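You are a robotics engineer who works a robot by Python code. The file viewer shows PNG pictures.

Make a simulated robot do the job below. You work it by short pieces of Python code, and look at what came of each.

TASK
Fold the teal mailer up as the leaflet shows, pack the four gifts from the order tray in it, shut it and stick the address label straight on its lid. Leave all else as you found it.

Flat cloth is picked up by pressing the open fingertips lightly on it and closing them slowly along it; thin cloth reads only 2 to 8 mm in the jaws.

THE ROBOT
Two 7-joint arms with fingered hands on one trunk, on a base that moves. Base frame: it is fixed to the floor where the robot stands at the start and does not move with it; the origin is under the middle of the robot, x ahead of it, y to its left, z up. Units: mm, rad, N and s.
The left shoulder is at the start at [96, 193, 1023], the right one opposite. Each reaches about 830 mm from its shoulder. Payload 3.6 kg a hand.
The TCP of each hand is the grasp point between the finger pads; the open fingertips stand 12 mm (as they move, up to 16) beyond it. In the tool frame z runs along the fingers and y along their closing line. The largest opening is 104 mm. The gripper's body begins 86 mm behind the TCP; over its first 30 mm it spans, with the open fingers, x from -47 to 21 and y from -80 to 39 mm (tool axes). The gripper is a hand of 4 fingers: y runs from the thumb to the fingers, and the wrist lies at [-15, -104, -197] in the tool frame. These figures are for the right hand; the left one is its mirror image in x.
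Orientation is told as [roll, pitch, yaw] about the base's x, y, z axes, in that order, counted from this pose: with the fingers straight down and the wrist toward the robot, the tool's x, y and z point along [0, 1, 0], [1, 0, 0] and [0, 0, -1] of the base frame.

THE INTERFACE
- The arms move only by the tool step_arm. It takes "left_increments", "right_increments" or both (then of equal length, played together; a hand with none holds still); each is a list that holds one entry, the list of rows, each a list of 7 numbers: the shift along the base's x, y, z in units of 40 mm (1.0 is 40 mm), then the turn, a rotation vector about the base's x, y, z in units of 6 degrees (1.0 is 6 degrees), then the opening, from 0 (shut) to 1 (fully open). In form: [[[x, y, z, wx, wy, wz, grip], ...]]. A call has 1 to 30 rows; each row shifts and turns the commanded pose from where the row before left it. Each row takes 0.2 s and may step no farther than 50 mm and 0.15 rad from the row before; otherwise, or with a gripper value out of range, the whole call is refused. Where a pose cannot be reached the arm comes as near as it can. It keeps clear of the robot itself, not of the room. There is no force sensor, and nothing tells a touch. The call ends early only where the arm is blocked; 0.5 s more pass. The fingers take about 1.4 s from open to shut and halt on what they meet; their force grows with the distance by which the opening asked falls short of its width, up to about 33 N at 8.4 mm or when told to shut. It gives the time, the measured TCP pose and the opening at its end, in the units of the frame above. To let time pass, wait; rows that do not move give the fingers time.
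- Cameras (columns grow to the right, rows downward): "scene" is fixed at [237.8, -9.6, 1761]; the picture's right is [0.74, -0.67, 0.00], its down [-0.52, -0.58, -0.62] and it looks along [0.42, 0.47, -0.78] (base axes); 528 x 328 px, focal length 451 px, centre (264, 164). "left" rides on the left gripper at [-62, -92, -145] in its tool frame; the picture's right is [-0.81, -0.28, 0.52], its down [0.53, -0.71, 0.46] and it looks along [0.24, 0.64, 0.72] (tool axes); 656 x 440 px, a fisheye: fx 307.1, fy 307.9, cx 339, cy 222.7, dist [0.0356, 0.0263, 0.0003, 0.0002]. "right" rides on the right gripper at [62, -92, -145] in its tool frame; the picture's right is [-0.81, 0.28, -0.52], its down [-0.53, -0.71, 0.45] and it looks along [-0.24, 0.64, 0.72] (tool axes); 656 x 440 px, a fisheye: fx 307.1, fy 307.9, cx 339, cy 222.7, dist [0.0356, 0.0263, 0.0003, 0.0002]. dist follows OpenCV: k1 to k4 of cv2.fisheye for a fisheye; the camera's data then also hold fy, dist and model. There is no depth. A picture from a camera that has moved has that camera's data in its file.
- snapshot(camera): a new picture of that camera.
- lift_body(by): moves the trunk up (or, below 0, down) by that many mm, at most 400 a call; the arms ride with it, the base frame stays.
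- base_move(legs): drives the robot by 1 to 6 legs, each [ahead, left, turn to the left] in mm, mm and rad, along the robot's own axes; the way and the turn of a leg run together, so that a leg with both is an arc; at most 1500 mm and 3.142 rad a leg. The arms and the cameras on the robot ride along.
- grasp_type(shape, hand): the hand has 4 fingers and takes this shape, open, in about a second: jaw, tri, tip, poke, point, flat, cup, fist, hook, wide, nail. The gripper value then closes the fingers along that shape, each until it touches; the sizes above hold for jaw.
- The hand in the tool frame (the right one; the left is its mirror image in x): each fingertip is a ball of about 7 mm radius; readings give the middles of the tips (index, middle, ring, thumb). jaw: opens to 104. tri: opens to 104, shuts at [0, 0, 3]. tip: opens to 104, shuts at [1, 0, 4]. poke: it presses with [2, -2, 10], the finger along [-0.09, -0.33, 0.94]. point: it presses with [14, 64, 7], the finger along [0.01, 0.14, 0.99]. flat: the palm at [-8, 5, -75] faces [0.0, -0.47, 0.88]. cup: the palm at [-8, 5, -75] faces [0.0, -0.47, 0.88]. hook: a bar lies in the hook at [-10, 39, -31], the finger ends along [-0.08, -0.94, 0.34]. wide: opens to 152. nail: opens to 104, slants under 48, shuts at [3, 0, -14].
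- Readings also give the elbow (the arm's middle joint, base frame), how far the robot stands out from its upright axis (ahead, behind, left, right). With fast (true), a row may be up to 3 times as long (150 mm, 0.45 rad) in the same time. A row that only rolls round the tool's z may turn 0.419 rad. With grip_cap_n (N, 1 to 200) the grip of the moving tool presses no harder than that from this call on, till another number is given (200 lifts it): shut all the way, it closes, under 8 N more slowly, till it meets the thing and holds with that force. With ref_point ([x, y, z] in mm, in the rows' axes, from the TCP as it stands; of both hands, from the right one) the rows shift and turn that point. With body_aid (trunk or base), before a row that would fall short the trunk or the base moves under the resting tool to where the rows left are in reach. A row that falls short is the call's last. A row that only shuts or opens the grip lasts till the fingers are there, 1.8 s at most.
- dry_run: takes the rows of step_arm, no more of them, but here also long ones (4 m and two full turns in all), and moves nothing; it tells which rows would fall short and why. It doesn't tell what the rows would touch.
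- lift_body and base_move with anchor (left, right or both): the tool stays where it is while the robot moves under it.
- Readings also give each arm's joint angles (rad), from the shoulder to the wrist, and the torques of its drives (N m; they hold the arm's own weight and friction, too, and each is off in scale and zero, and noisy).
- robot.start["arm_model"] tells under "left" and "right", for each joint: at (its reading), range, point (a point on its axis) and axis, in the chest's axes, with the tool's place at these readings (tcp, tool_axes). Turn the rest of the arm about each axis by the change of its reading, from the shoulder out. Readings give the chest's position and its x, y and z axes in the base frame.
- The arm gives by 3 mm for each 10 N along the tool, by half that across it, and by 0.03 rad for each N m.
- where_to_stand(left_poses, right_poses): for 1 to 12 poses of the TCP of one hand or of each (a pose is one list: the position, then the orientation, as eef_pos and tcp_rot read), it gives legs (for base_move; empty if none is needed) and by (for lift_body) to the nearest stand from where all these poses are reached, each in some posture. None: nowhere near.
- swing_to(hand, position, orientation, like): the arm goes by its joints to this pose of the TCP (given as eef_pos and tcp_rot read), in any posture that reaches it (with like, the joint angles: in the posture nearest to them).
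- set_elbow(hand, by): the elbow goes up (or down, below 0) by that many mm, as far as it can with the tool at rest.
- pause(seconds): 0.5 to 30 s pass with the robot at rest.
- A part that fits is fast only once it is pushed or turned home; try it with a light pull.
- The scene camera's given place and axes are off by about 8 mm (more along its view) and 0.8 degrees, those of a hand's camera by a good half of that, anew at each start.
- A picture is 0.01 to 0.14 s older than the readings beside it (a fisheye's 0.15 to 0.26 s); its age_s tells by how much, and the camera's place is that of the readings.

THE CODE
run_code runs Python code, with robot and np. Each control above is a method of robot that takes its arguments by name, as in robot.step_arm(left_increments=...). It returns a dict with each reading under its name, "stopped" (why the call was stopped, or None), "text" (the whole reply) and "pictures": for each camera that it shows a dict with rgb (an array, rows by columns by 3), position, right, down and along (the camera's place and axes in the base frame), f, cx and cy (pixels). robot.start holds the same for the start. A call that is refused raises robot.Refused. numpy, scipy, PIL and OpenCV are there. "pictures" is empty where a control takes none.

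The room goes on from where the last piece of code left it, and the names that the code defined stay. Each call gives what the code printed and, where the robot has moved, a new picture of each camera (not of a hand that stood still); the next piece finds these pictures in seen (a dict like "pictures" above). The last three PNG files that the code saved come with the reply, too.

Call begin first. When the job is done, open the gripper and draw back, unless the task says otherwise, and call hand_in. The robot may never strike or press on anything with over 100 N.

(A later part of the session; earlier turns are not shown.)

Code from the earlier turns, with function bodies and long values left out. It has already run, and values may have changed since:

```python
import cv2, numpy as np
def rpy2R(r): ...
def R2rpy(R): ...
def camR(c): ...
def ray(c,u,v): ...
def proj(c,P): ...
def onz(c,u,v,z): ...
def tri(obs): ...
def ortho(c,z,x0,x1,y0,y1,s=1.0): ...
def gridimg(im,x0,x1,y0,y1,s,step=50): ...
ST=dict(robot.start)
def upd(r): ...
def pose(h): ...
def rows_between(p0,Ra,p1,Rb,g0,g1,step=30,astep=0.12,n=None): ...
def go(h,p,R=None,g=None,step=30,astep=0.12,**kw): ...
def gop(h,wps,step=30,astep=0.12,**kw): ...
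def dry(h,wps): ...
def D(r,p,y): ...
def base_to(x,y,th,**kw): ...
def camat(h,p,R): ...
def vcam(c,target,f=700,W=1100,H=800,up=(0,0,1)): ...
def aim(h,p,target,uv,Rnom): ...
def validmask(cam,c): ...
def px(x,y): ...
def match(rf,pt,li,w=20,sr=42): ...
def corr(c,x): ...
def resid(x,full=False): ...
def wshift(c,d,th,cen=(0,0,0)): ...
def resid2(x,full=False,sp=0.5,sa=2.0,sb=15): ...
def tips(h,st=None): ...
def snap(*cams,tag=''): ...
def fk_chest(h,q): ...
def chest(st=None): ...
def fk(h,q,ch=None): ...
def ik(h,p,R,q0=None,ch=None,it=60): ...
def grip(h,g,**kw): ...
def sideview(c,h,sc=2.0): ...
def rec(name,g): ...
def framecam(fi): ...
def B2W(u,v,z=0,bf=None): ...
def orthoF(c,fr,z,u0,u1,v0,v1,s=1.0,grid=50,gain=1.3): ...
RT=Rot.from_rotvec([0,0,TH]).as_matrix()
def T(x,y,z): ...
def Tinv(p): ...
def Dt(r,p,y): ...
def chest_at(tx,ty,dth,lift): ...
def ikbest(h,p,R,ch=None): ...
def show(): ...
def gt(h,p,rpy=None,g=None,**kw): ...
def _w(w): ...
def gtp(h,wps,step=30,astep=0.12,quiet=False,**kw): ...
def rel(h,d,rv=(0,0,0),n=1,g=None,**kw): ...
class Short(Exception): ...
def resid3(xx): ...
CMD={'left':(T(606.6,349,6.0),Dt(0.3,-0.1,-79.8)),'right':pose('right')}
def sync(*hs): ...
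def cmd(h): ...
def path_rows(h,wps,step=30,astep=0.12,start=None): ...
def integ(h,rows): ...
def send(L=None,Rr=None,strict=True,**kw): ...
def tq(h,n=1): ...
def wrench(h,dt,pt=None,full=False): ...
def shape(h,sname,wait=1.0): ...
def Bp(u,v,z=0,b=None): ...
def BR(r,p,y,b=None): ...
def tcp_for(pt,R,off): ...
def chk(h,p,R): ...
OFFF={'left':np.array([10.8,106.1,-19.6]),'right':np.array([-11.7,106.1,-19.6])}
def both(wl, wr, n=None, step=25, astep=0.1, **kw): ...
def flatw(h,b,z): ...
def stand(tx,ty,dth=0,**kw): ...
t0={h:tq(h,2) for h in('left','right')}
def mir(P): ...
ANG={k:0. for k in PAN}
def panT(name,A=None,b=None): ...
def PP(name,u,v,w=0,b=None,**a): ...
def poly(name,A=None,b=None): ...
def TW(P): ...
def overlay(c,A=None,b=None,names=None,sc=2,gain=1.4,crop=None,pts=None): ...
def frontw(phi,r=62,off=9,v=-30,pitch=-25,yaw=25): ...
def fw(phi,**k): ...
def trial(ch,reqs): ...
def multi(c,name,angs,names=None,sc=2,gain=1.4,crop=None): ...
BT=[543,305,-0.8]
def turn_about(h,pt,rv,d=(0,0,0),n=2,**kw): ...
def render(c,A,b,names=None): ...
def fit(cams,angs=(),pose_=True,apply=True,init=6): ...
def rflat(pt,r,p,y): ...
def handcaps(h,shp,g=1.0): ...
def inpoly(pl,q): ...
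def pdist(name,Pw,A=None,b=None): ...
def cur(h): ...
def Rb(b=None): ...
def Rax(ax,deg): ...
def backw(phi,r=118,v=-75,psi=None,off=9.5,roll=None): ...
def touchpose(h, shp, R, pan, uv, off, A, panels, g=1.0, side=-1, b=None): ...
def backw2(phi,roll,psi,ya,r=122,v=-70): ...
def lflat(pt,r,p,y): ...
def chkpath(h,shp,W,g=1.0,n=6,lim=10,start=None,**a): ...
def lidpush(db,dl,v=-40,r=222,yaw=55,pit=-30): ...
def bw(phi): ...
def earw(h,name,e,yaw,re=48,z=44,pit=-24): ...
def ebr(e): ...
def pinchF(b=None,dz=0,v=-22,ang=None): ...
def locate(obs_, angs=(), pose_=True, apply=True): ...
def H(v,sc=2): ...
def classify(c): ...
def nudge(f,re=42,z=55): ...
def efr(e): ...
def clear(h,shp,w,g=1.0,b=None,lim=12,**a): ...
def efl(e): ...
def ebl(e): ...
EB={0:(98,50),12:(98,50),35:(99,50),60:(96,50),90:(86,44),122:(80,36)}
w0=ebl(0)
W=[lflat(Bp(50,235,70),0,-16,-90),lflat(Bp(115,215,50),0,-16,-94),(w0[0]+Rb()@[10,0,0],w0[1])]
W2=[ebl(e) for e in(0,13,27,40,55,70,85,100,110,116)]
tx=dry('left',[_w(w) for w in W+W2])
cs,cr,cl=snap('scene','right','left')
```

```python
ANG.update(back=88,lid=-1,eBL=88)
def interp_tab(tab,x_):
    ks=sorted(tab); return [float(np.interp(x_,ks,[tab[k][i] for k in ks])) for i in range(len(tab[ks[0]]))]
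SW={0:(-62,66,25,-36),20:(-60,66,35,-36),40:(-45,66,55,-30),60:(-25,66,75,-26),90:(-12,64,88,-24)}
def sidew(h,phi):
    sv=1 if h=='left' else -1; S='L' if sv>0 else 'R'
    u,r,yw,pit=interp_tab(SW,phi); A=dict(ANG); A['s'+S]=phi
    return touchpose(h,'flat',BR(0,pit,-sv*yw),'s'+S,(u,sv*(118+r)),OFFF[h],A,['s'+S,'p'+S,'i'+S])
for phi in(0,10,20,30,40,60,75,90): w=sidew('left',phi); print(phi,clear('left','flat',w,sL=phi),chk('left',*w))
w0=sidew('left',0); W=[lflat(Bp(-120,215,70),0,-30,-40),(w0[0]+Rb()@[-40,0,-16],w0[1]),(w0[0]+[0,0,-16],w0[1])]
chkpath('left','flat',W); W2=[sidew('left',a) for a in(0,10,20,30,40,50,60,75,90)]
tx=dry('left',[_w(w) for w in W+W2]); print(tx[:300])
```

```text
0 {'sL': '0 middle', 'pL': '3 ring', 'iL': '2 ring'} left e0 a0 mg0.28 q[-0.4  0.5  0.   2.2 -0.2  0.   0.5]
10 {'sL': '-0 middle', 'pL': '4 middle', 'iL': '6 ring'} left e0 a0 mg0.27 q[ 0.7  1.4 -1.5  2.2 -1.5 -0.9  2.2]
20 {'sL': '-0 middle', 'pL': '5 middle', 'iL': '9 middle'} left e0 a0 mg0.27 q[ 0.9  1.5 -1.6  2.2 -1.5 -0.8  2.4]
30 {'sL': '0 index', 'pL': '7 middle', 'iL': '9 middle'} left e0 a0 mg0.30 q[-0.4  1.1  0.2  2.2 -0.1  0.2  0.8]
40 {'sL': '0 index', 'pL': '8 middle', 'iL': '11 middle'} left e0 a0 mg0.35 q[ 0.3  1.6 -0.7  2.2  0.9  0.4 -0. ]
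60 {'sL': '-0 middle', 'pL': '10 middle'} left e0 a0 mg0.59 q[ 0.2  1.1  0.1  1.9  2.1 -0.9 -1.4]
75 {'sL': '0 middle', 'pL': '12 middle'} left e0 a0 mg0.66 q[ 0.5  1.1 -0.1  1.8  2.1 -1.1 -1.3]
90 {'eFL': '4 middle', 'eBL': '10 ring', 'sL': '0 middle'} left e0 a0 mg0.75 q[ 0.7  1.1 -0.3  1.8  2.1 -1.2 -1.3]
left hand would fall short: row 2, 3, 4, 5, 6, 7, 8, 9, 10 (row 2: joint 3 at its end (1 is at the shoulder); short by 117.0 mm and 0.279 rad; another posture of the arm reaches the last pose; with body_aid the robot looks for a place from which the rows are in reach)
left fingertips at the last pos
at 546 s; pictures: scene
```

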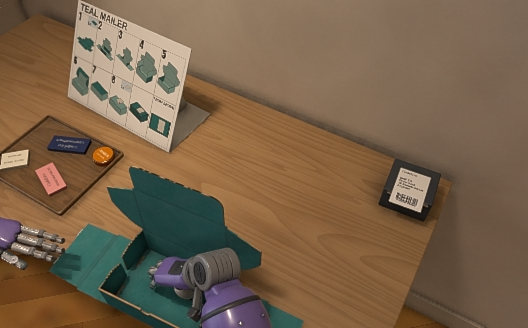

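```python
show()
r=upd(robot.set_elbow(hand='left',by=-120)); print([l for l in r['text'].split('\n') if 'elbow' in l or 'MSG' in l]); show(); print(cmd('left'))
tx=dry('left',[_w(w) for w in W+W2]); print(tx[:300])
```

```text
left [374.1 624.1  41.1] [  0.3 -16.1 -69.3] w 0.2 flat q [1.55, 1.74, -1.42, 1.93, 2.59, -0.85, -1.64] el [ 76. 804. 332.]
right [485.9 291.2  12.5] [-0.7 -1.4 95.6] w 94.5 jaw q [1.49, 0.51, -0.98, 1.69, -1.69, 1.32, 2.4] el [323. -28. 148.]
base [  5.6 296.3] -0.3 chest [ 70.8 298.  322.4] trunk [-321.0, 215.0] t 543.9
['left_elbow: [-175.5, 772.5, 1006.9]', 'right_elbow: [318.1, 62.5, 928.3]']
left [374.3 624.2  40.9] [  0.2 -16.1 -69.3] w 0.2 flat q [2.96, 1.93, -2.52, 1.93, 2.16, -1.13, -1.3] el [ 46. 791. 227.]
right [486.  292.9  13.7] [-0.7 -1.3 95.6] w 93.3 jaw q [1.49, 0.51, -0.98, 1.69, -1.69, 1.32, 2.4] el [323. -28. 148.]
base [  5.6 296.3] -0.3 chest [ 72.3 298.1 321.1] trunk [-321.0, 215.0] t 550.6
(array([374.2, 625. ,  41.9]), array([ -0. , -16. , -69.2]))
left hand would fall short: row 2, 3, 4, 5, 6, 7, 8, 9, 10, 11, 12 (row 2: joint 2, 3 at its end (1 is at the shoulder); short by 116.0 mm and 0.279 rad; another posture of the arm reaches the last pose; with body_aid the robot looks for a place from which the rows are in reach)
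left fingertips at t
at 551 s; pictures: scene
```

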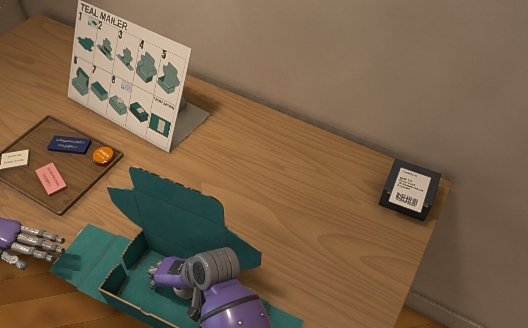

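```python
def swing(h,w,like=None):
    w=_w(w); a=dict(hand=h,position=[float(v) for v in w[0]],orientation=[float(v) for v in R2rpy(w[1])])
    if like is not None: a['like']=[float(v) for v in like]
    r=upd(robot.swing_to(**a)); CMD[h]=(w[0],w[1]); print('swing',h,Tinv(pose(h)[0]),'err',Tinv(pose(h)[0])-Tinv(w[0]),np.round(ST[h+'_joint angles'],2).tolist())
    return r
def swingpath(h,q1,n=8):
    q0=np.array(ST[h+'_joint angles'])
    for t in np.linspace(0,1,n):
        p,R,pts,_=fk(h,q0+(np.array(q1)-q0)*t); print('   ',Tinv(p+R@OFFF[h]).round(),Tinv(pts[3]).round())
upd(robot.set_elbow(hand='left',by=100))
wq=lflat(Bp(-130,330,200),0,-25,-60)
print(dry('left',[_w(wq)])[:200])
gtp('left',[wq]); show()
q,e,a=ik('left',T(*wq[0]),RT@wq[1],[0.1,1.2,0.2,1.95,2.0,-0.6,-1.3]); print(q,e,a); swingpath('left',q)
```

```text
every row is in reach
left fingertips at the last pose, as now bent (base frame): [[112.0, 673.0, 980.0], [135.0, 684.0, 979.0], [142.0, 707.0, 980.0], [58.0, 678.0, 983.0]]
left at [260.6 684.3 134.9] err [ 0.8  0.4 -2.5] aerr 0.3 w 0.2
left [260.6 684.3 134.9] [  0.1 -24.8 -54.4] w 0.2 flat q [2.08, 2.32, -1.69, 2.07, 2.64, -1.16, -1.55] el [-100.  742.  321.]
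right [486.  292.6  12. ] [-0.7 -1.4 95.7] w 96.2 jaw q [1.49, 0.51, -0.98, 1.69, -1.69, 1.32, 2.4] el [324. -24. 147.]
base [  5.6 296.3] -0.3 chest [ 72.6 298.2 320.7] trunk [-321.0, 216.0] t 557.2
[-0.5  0.8  1.3  2.1  2.3 -1.4 -1.2] 0.2952246259431576 0.05029911382204311
    [321. 619. 198.] [-99. 740. 320.]
    [340. 574. 203.] [-24. 775. 375.]
    [349. 508. 199.] [ 57. 795. 376.]
    [347. 451. 204.] [112. 803. 332.]
    [348. 428. 218.] [122. 799. 266.]
    [356. 452. 227.] [ 80. 786. 206.]
    [356. 522. 217.] [  1. 762. 182.]
    [320. 619. 200.] [-92. 725. 211.]
at 557 s; pictures: scene, left
```

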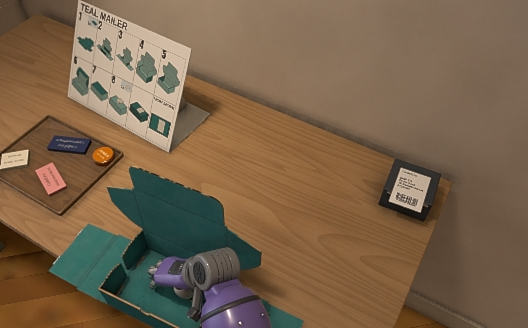

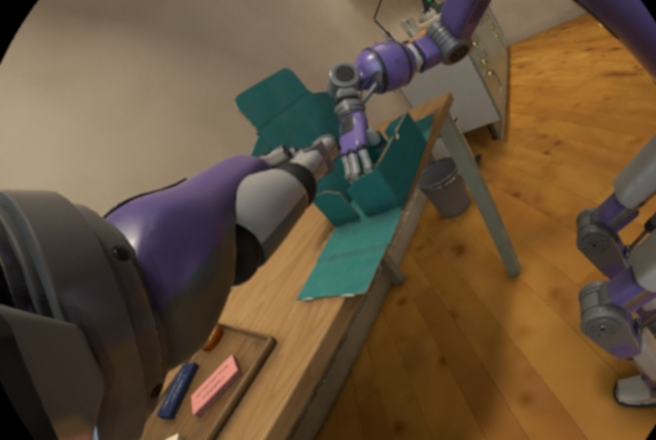

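```python
swing('left',wq,q)
tx=dry('left',[_w(w) for w in W+W2]); print(tx[:300]); chkpath('left','flat',W)
```

```text
swing left [259.5 684.6 136. ] err [-0.3  0.7 -1.4] [-0.54, 0.75, 1.34, 2.07, 2.34, -1.41, -1.21]
every row is in reach
left fingertips at the last pose, as now bent (base frame): [[296.0, 540.0, 846.0], [321.0, 539.0, 844.0], [338.0, 556.0, 846.0], [251.0, 570.0, 850.0]]
at 564 s; pictures: scene
```

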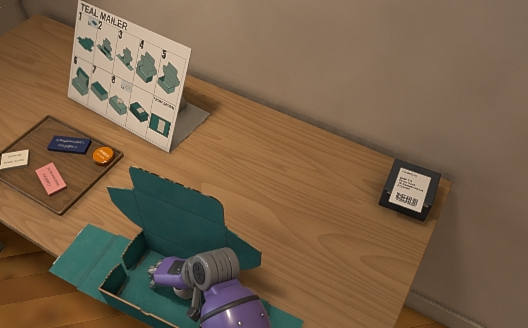

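```python
gtp('left',W); print(Tinv(tips('left'))); gtp('left',W2[:7],step=6,astep=0.07)
ANG['sL']=60; cs,cr,cl=snap('scene','right','left'); overlay(cr).save('a.png'); overlay(cs,sc=5,crop=(40,170,280,328)).save('c.png')
```

```text
left at [ 330.   495.4 -103.8] err [ 1.4  0.6 -0.6] aerr 0.2 w 0.2
[[384.9 464.2 -27.3]
 [403.6 480.5 -25.8]
 [401.7 505.4 -26.5]
 [332.3 450.8 -33.6]]
left at [400.4 535.9 -11.5] err [-0.4 -0.5 -1.1] aerr 0.0 w 96.0
at 576 s; pictures: scene, left, a.png, c.png
```

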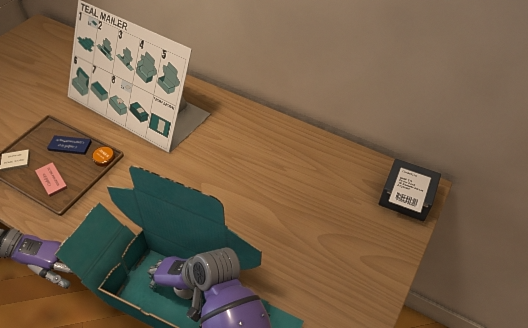

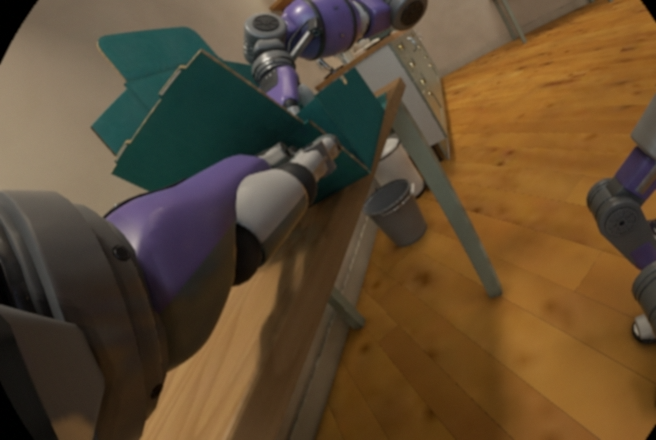

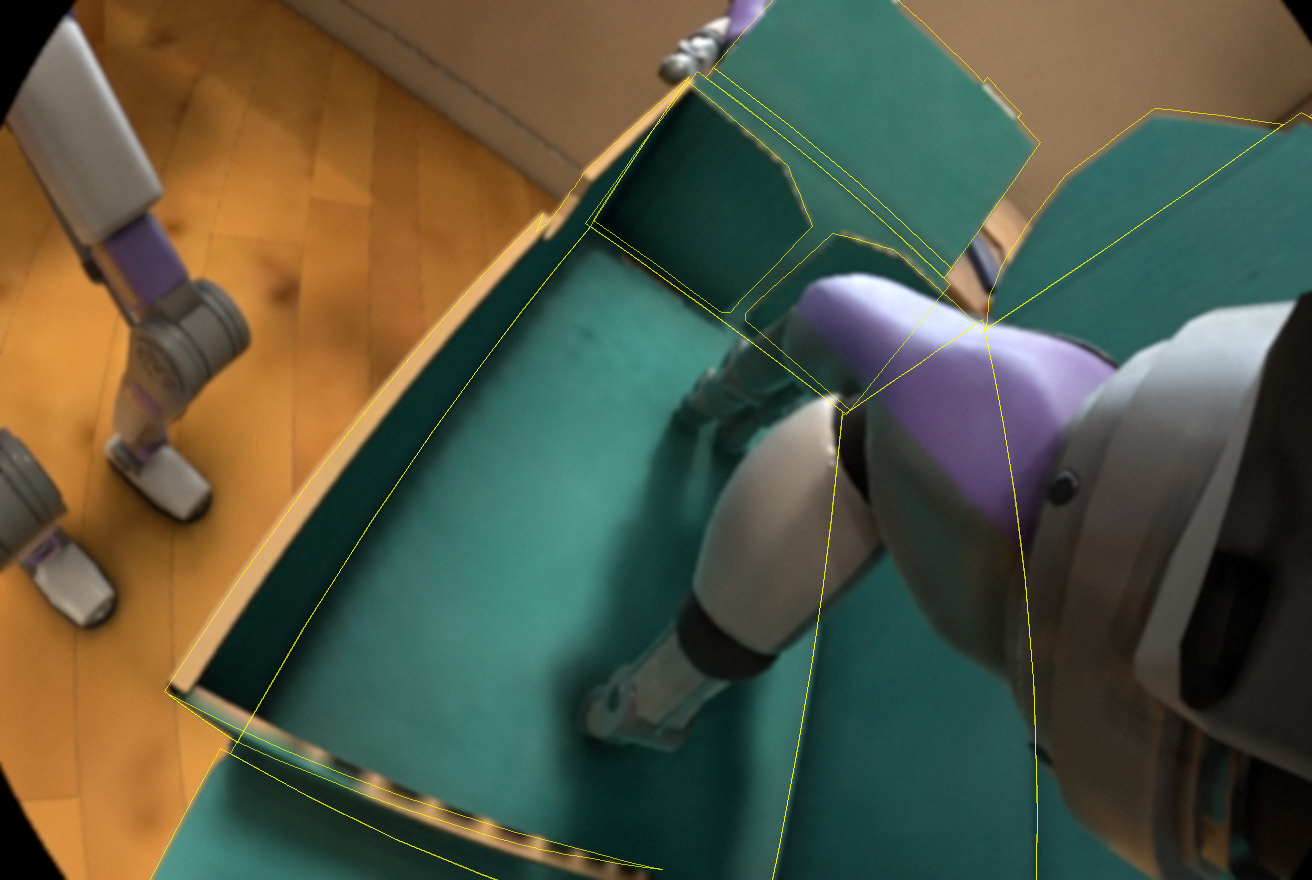

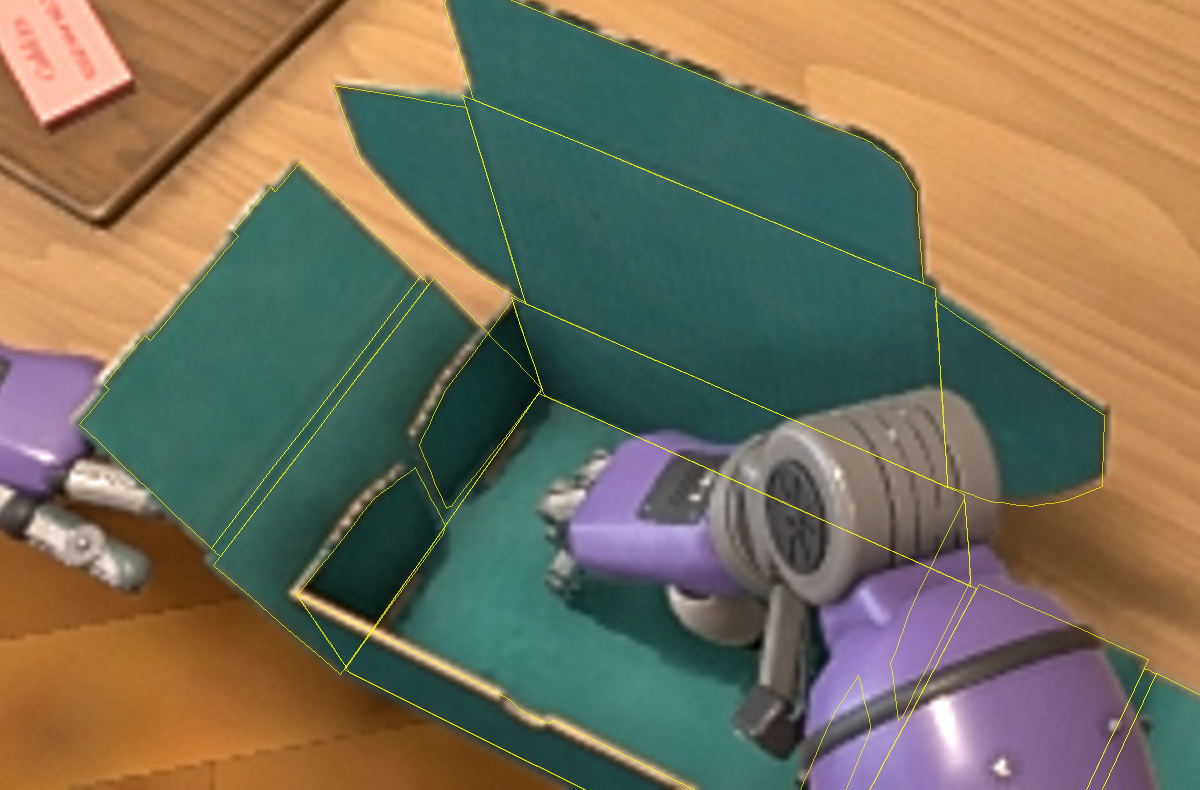

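```python
gtp('left',W2[7:],step=5,astep=0.07); upd(robot.pause(seconds=8))
ANG['sL']=90; cs,cr=snap('scene','right'); overlay(cr).save('a.png')
gtp('left',[sidew('left',a) for a in(80,70,58,48)],step=6,astep=0.07); upd(robot.pause(seconds=0.5))
ANG['sL']=65; cs,cr=snap('scene','right'); fit([cs],['sL','pL','back']); overlay(cs,sc=5,crop=(40,170,280,328)).save('c.png'); overlay(cr).save('b.png')
```

```text
left at [435.2 515.9   4.8] err [0.1 0.7 0.9] aerr 0.7 w 0.0
left at [374.7 532.9 -23.4] err [0.5 0.2 0.2] aerr 0.3 w 0.0
fit [483.4 303.4   5.8] {'sL': np.float64(65.0), 'pL': np.float64(4.5), 'back': np.float64(88.0)} cost 788 -> 705
at 594 s; pictures: scene, left, a.png, c.png, b.png
```

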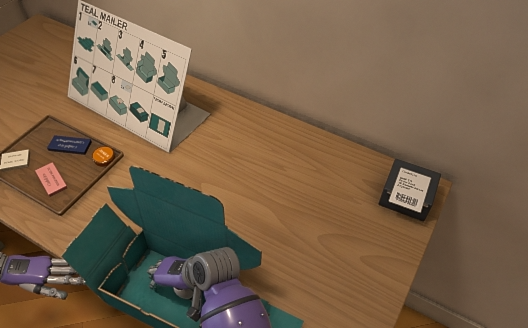

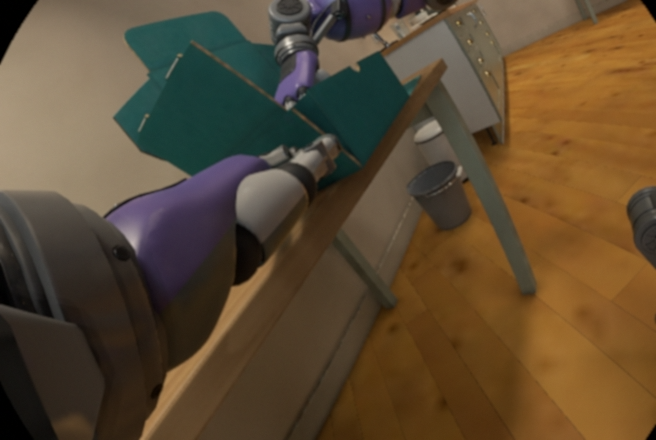

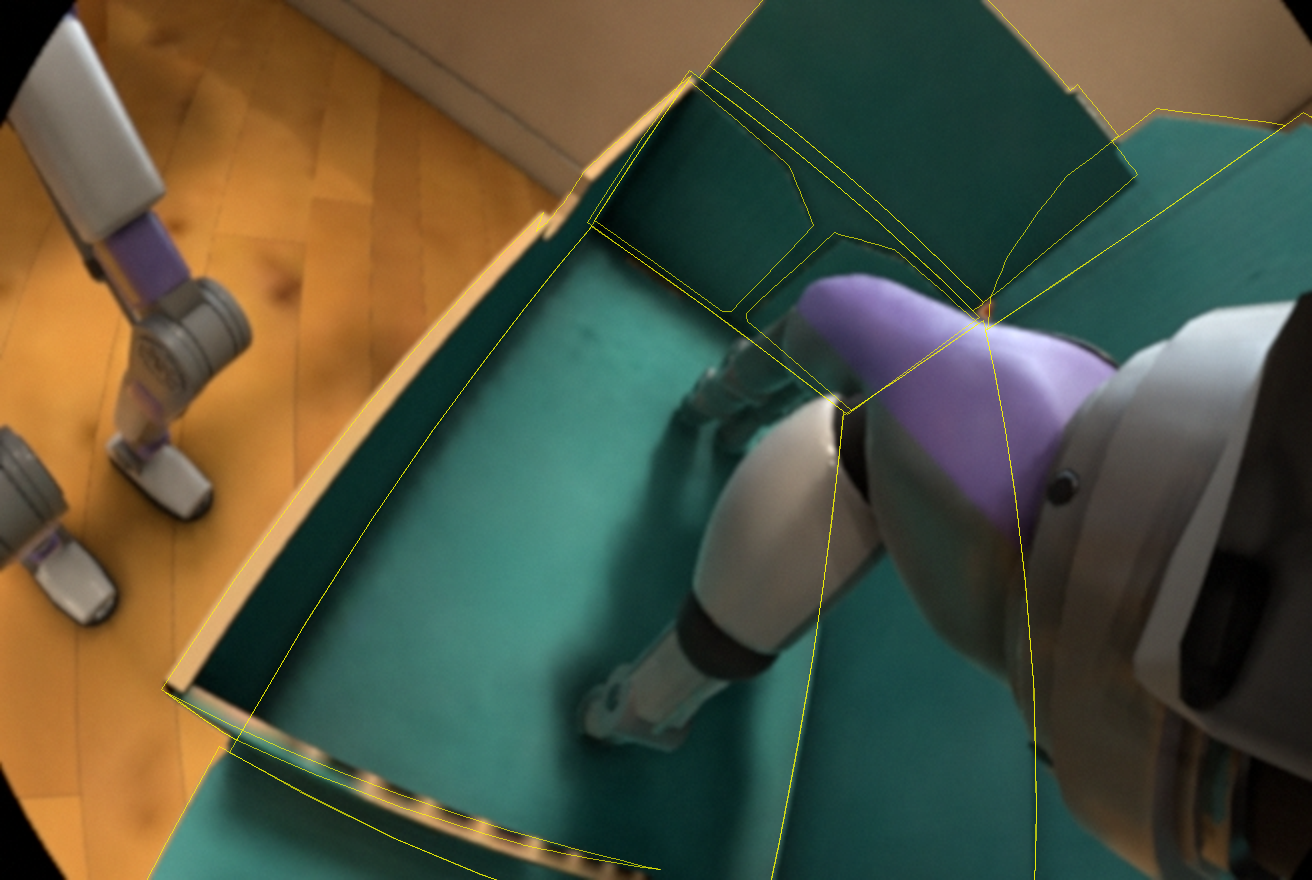

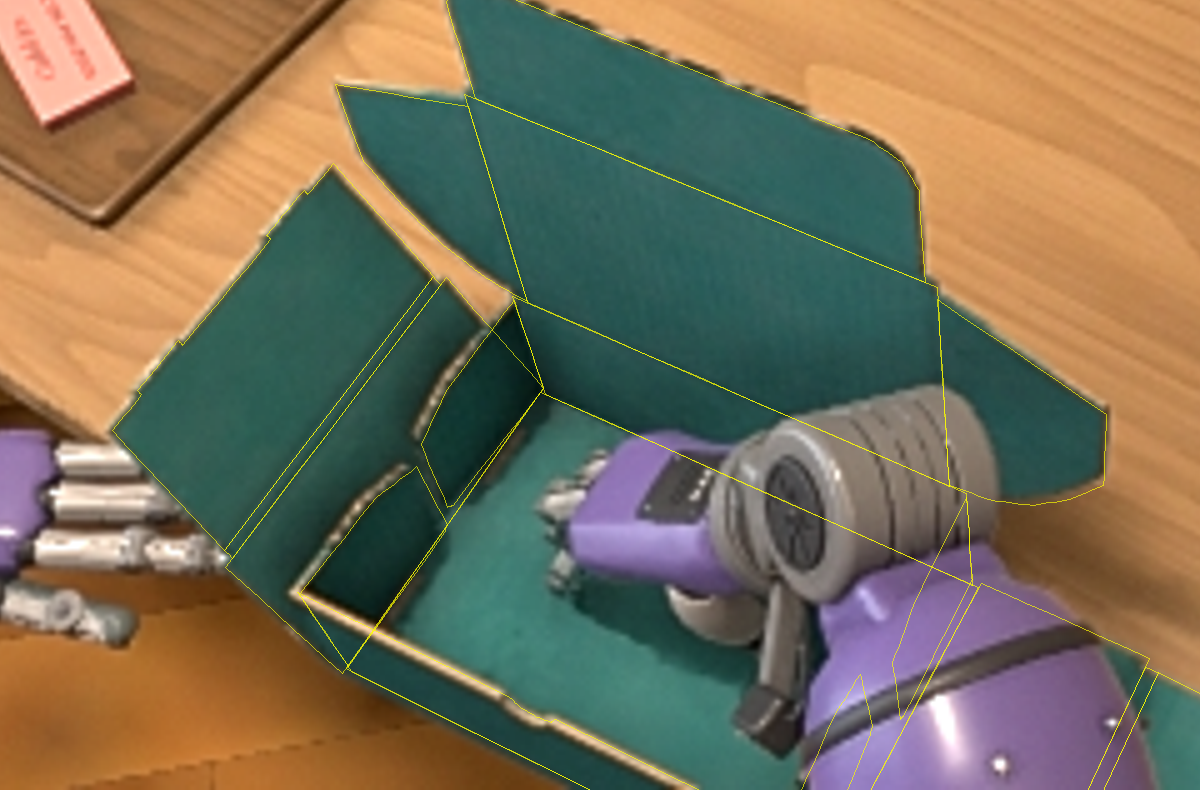

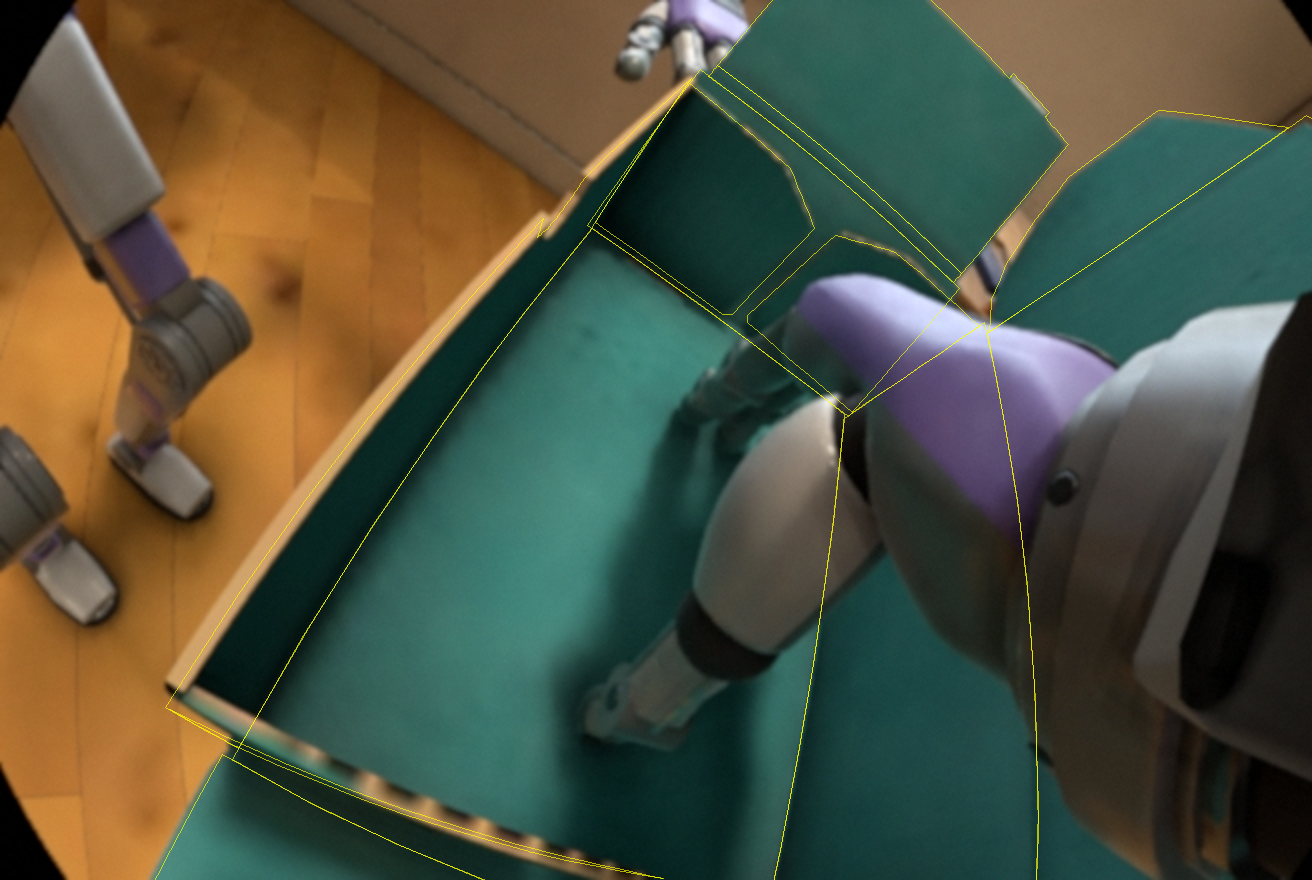

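```python
BT[:]=[483,303.6,5.8]; ANG.update(sL=67,pL=1,iL=1)
W=[lflat(Bp(-45,235,60),0,-26,-75),lflat(Bp(-20,290,150),0,-26,-88)]
chkpath('left','flat',W); gtp('left',W); shape('left','jaw',0)
WR=[(Bp(3,-15,40),),(Bp(0,-15,125),BR(0,0,90),0.8),(Bp(-15,-45,135),BR(0,0,45),0.8),(Bp(2,-48,120),BR(0,0,0),0.78),(Bp(4,-48,26),)]
chkpath('right','jaw',WR); tx=dry('right',[_w(w) for w in WR]); print(tx[:300])
```

```text
left at [412.8 675.2  85.7] err [ 1.5  0.6 -0.2] aerr 0.2 w 0.0
  seg 0 {'base': '4 thumb', 'table': '6 thumb'}
  seg 4 {'back': '9 middle'}
right hand would fall short: row 3, 4, 5 (row 3: joint 6, 7 at its end (1 is at the shoulder); short by 5.0 mm and 0.122 rad; another posture of the arm reaches the last pose; with body_aid the robot looks for a place from which the rows are in reach)
right fingertips at the last pose, as now bent (
at 599 s; pictures: scene, left
```

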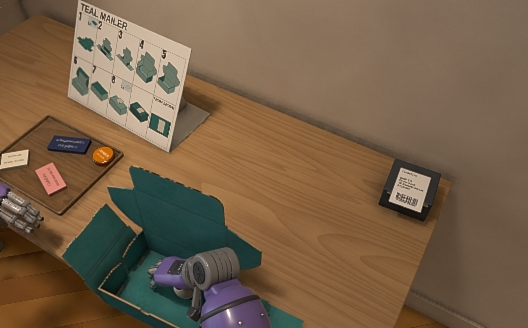

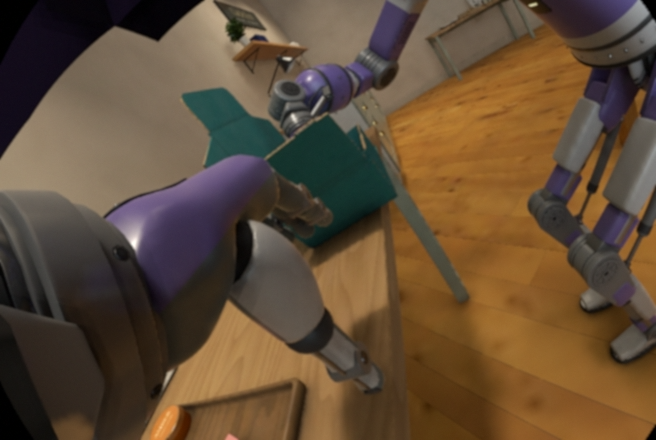

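```python
Wo=[(Bp(3,-15,40),),(Bp(0,-15,125),BR(0,0,90),0.8),([450,60,190],D(0,-20,70),0.8),([480,-60,200],D(0,-35,40),0.8)]
chkpath('right','jaw',Wo); tx=dry('right',[_w(w) for w in Wo]); print(tx[:300])
if 'every row' in tx:
    gtp('right',Wo); show()
    q0=np.array(ST['right_joint angles']); qs=q0.copy(); qs[4]+=np.pi*(1 if q0[4]<0 else -1); qs[5]*=-1; qs[6]-=np.pi*np.sign(q0[6])
    q,e,a=ik('right',*CMD['right'],qs); print(q,e,a); swingpath('right',q)
```

```text
seg 0 {'base': '4 thumb', 'table': '6 thumb'}
every row is in reach
right fingertips at the last pose, as now bent (base frame): [[501.0, 122.0, 1010.0], [515.0, 113.0, 1010.0], [528.0, 102.0, 1013.0], [451.0, 39.0, 946.0]]
right at [481.9 -58.7 198.8] err [ 1.9  1.3 -1.2] aerr 0.4 w 83.7
left [413.2 675.5  85.6] [ -0.1 -26.  -82.2] w 103.5 jaw q [0.58, 1.33, -0.0, 1.44, 2.43, -1.54, -1.59] el [124. 795. 233.]
right [481.9 -58.7 198.8] [  0.2 -34.7  40. ] w 83.7 jaw q [1.22, 1.87, -0.87, 1.91, 0.0, 0.57, 1.55] el [  63. -198.  375.]
base [  5.6 296.3] -0.3 chest [ 74.5 297.6 320.3] trunk [-321.0, 216.0] t 605.5
[ 1.   2.  -0.7  1.9 -2.8 -0.6 -1.9] 0.2773474966447248 0.06238669812616856
    [549. -20. 276.] [  62. -200.  377.]
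    [540. -37. 204.] [  62. -199.  382.]
    [541. -92. 148.] [  63. -197.  387.]
    [ 558. -166.  139.] [  64. -196.  393.]
    [ 587. -213.  185.] [  65. -195.  398.]
    [ 609. -196.  255.] [  66. -193.  403.]
    [ 600. -117.  298.] [  68. -192.  408.]
    [545. -21. 277.] [  71. -190.  414.]
at 605 s; pictures: scene, right
```

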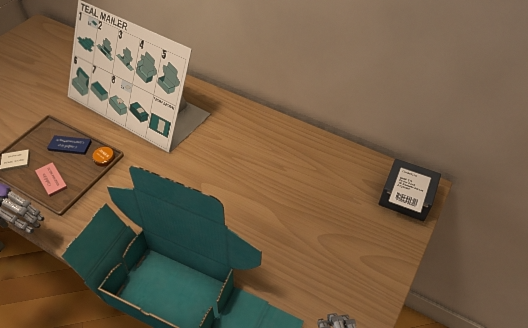

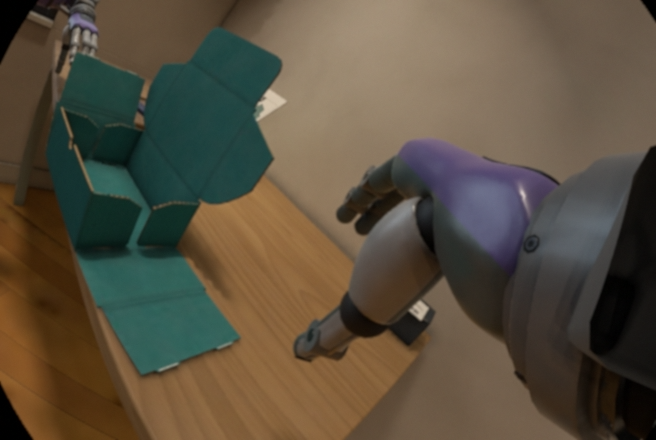

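```python
wq=([470,90,170],D(0,-5,10))
q,e,a=ik('right',T(*wq[0]),RT@wq[1],[1.3,0.8,-1.0,2.1,0.8,-1.4,1.0]); print(q,e,a); swingpath('right',q)
swing('right',wq,q)
cs,cr=snap('scene','right'); fit([cs,cr],['sL','back','lid'])
WR=[(Bp(-8,-48,130),BR(0,0,0),0.78),(Bp(3,-48,90),),(Bp(3,-48,26),)]
chkpath('right','jaw',WR,g=0.8); tx=dry('right',[_w(w) for w in WR]); print(tx[:300])
```

```text
[ 1.6  1.2 -0.7  2.4  1.1 -1.5  0.9] 0.0008540059664342424 0.00035593760400499236
    [549. -20. 276.] [  62. -200.  377.]
    [594. -18. 311.] [  78. -205.  353.]
    [625. -20. 328.] [  97. -208.  330.]
    [645. -16. 325.] [ 117. -207.  309.]
    [653.  -1. 303.] [ 140. -204.  290.]
    [644.  27. 270.] [ 164. -198.  274.]
    [618.  63. 233.] [ 189. -188.  261.]
    [574.  97. 199.] [ 215. -177.  251.]
swing right [469.8  89.7 170.8] err [-0.2 -0.3  0.8] [1.52, 1.17, -0.66, 2.39, 1.07, -1.49, 0.86]
fit [481.9 305.8   5.8] {'sL': np.float64(67.8), 'back': np.float64(88.0), 'lid': np.float64(-1.8)} cost 1421 -> 1057
  seg 2 {'back': '10 index'}
every row is in reach
right fingertips at the last pose, as now bent (base frame): [[442.0, 408.0, 802.0], [448.0, 392.0, 802.0], [455.0, 376.0, 806.0], [352.0, 365.0, 803.0]]
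at 609 s; pictures: scene, right
```

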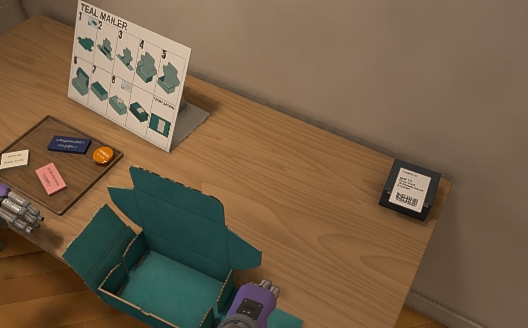

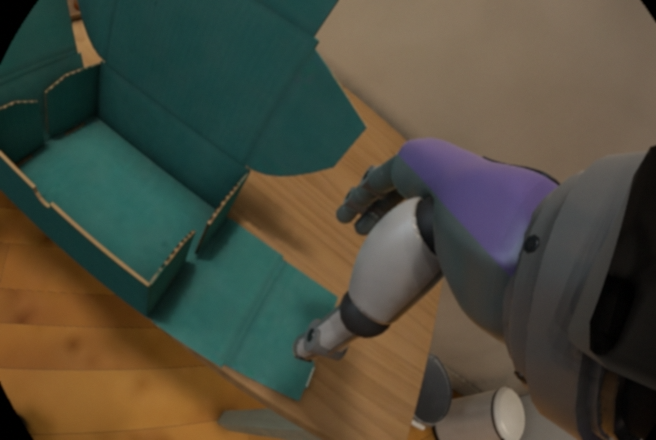

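```python
gtp('right',WR); t0['right']=tq('right',2)
gt('right',Bp(3,-48,2),step=8); print(wrench('right',tq('right',2)-t0['right']),Tinv(tips('right')))
def jawtips(g): return np.interp(g,[0,0.5,1],[5,33,59]),np.interp(g,[0,0.5,1],[-6,-32,-59])
def rollw(h,s,beta,rf,mode,val,pre=0.0):
    # mode 'pitch': val=(pitch,g) thumb free ; mode 'thumb': val = thumb height on the outer wall
    sv=1 if h=='left' else -1; S='L' if sv>0 else 'R'; A=dict(ANG); A.update({'s'+S:s,'p'+S:beta/2,'i'+S:beta/2})
    b0=[0,0,0]; Rp,tp=panT('i'+S,A,b0); f=Rp@np.array([-8,sv*(208+rf),-9.0+pre])+tp
    if mode=='pitch': pit,g=val
    else:
        Ro,to=panT('s'+S,A,b0); t=Ro@np.array([-8,sv*(118+val),-9.5+pre])+to
        d=f-t; dist=np.hypot(d[1],d[2]); gs=np.linspace(0,1,201); g=float(np.interp(dist,[np.hypot(np.subtract(*jawtips(k)),2) for k in gs],gs))
        pit=-np.degrees(np.arctan2(d[2],-sv*d[1]))-np.degrees(np.arctan2(2,dist))
    R=D(0,pit,-sv*90); p=f-R@np.array([0,jawtips(g)[0],4])
    return (Bp(*p),Rb()@R,g),{k:A[k] for k in('s'+S,'p'+S,'i'+S)},pit
RP=[(60,0,58,'pitch',(-45,1)),(68,1,58,'pitch',(-45,1)),(80,2,58,'pitch',(-45,1)),(90,4,58,'pitch',(-45,1)),(90,20,58,'pitch',(-43,1)),(90,40,58,'pitch',(-40,1)),(90,60,58,'pitch',(-35,0.95)),(90,75,58,'pitch',(-32,0.88)),
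    (90,90,58,'thumb',56),(90,105,58,'thumb',50),(90,120,58,'thumb',45),(90,135,58,'thumb',41),(90,150,58,'thumb',37),(90,165,57,'thumb',33),(90,180,56,'thumb',30)]
WP=[]
for a in RP:
    w,A_,pit=rollw('left',*a); WP.append(w); print(a[:2],'pit',round(pit),'g',round(w[2],2),clear('left','jaw',w,g=w[2],lim=8,**A_))
W=[(WP[0][0]+Rb()@[0,15,0],WP[0][1],1.0)]
chkpath('left','jaw',W); tx=dry('left',[_w(w) for w in W+WP]); print(tx[:300])
```

```text
right at [491.4 257.8  25.2] err [ 1.7 -0.6 -0.8] aerr 0.2 w 82.0
right at [492.6 261.   14.3] err [ 2.9  2.6 12.3] aerr  w 79.4
[-0.9 -1.  20.6] [[539.6 271.1  11.2]
 [539.7 255.1  11.3]
 [543.  237.7  14.6]
 [443.  254.8  11.3]]
(60, 0) pit -45 g 1 {'iL': '0 middle'}
(68, 1) pit -45 g 1 {'iL': '0 middle'}
(80, 2) pit -45 g 1 {'iL': '0 middle'}
(90, 4) pit -45 g 1 {'iL': '0 middle'}
(90, 20) pit -43 g 1 {'iL': '0 index'}
(90, 40) pit -40 g 1 {'iL': '0 index'}
(90, 60) pit -35 g 0.95 {'iL': '0 index'}
(90, 75) pit -32 g 0.88 {'iL': '0 middle'}
(90, 90) pit -31 g 0.67 {'eFL': '5 thumb', 'eBL': '8 thumb', 'sL': '1 thumb', 'iL': '0 index'}
(90, 105) pit -25 g 0.63 {'eFL': '5 thumb', 'eBL': '8 thumb', 'sL': '1 thumb', 'iL': '0 index'}
(90, 120) pit -18 g 0.57 {'eFL': '5 thumb', 'eBL': '8 thumb', 'sL': '1 thumb', 'iL': '0 index'}
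(90, 135) pit -11 g 0.48 {'eFL': '5 thumb', 'eBL': '7 thumb', 'sL': '1 thumb', 'iL': '0 index'}
(90, 150) pit -5 g 0.38 {'eFL': '5 thumb', 'eBL': '7 thumb', 'sL': '1 thumb', 'iL': '0 middle'}
(90, 165) pit -2 g 0.26 {'eFL': '5 thumb', 'eBL': '7 thumb', 'sL': '1 thumb', 'iL': '0 index'}
(90, 180) pit 0 g 0.13 {'eFL': '2 index', 'eBL': '5 ring', 'sL': '1 thumb', 'iL': '0 middle'}
every row is in reach
left fingertips at the last pose, as now bent (base frame): [[344.0, 475.0, 810.0], [361.0, 480.0, 809.0], [376.0, 485.0, 813.0], [306.0, 586.0, 811.0]]
at 614 s; pictures: scene, right
```

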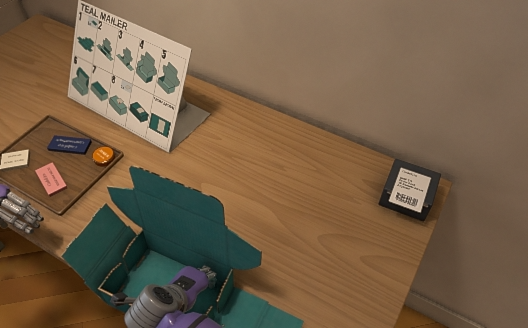

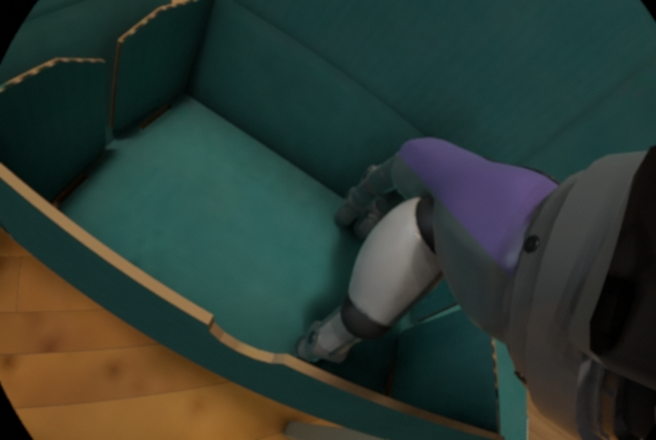

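```python
import inspect
print(BT, ANG)
print(cur('left'), cur('right'))
for i,w in enumerate(WP):
    print(i, np.round(w[0],1), w[2])
print(W)
```

```text
[np.float64(481.875), np.float64(305.85), np.float64(5.8)] {'base': 0.0, 'front': 89.5, 'back': np.float64(88.0), 'eFL': 91, 'eFR': 96, 'eBL': 88, 'eBR': 88, 'lid': np.float64(-1.75), 'wL': 0.0, 'wR': 3, 'tuck': 0.0, 'sL': np.float64(67.75), 'sR': 0.0, 'pL': 1, 'pR': 0.0, 'iL': 1, 'iR': 0.0}
(array([412.3, 675.4,  87.3]), array([[ 1. ,  0.1,  0.1],
       [ 0.1, -0.9, -0.4],
       [-0. ,  0.4, -0.9]])) (array([492.4, 261. ,  14.7]), array([[-0.1,  1. ,  0. ],
       [ 1. ,  0.1,  0. ],
       [ 0. ,  0. , -1. ]]))
0 [449.2 548.1  85.8] 1
1 [451.1 529.3  96.5] 1
2 [454.2 499.1 106.9] 1
3 [457.  471.5 110.6] 1
4 [458.6 455.7 111.2] 1
5 [460.4 437.7 106. ] 1
6 [462.  422.2  97.9] 0.95
7 [463.1 412.   88.9] 0.88
8 [464.5 398.   80. ] 0.6672475568363159
9 [464.5 397.4  69.2] 0.6326436587106673
10 [464.4 398.7  59.1] 0.5702384166090063
11 [464.1 401.9  50.2] 0.4841621600545262
12 [463.6 406.5  42.4] 0.3808138317346428
13 [463.  412.6  36.5] 0.2579141600746083
14 [462.3 419.5  33. ] 0.12500000000000028
[(array([447.7, 563.1,  85.8]), array([[ 1. ,  0.1,  0.1],
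       [ 0.1, -0.7, -0.7],
       [ 0. ,  0.7, -0.7]]), 1.0)]
at 614 s; pictures: none, as the robot has not moved
```

```python
gtp('left',W)
gtp('left',WP[0:4],step=8,astep=0.06)
cs,cl,cr=snap('scene','left','right')
A=dict(ANG);A['sL']=90
overlay(cr,A,names=['sL','pL','iL','base','front','back']).save('/tmp/a.png')
overlay(cl,A,names=['sL','pL','iL']).save('/tmp/b.png')
overlay(cs,A,names=[]).save('/tmp/c.png')
print(ST['left_joints'] if 'left_joints' in ST else list(ST.keys()))
```

```text
left at [447.8 561.7  85.4] err [ 0.1 -1.3 -0.4] aerr 0.2 w 103.5
left at [456.6 472.5 108.6] err [-0.4  1.  -2. ] aerr 0.2 w 103.1
['stopped', 'text', 'clock', 'left_eef_pos', 'left_tcp_rot', 'left_width', 'left_shape', 'left_fingertips', 'left_joint angles', 'left_joint torques', 'left_elbow', 'right_eef_pos', 'right_tcp_rot', 'right_width', 'right_shape', 'right_fingertips', 'right_joint angles', 'right_joint torques', 'right_elbow', 'trunk travel left (down, up)', 'robot x, y, heading', 'stands out', 'chest position', 'chest axes', 'pictures', 'arm_model', "left joints allow a turn about the tool's z of", "right joints allow a turn about the tool's z of", 'left hand out of reach, approached as far as the arm can', 'right hand out of reach, approached as far as the arm can']
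at 619 s; pictures: scene, left, a.png, b.png, c.png
```

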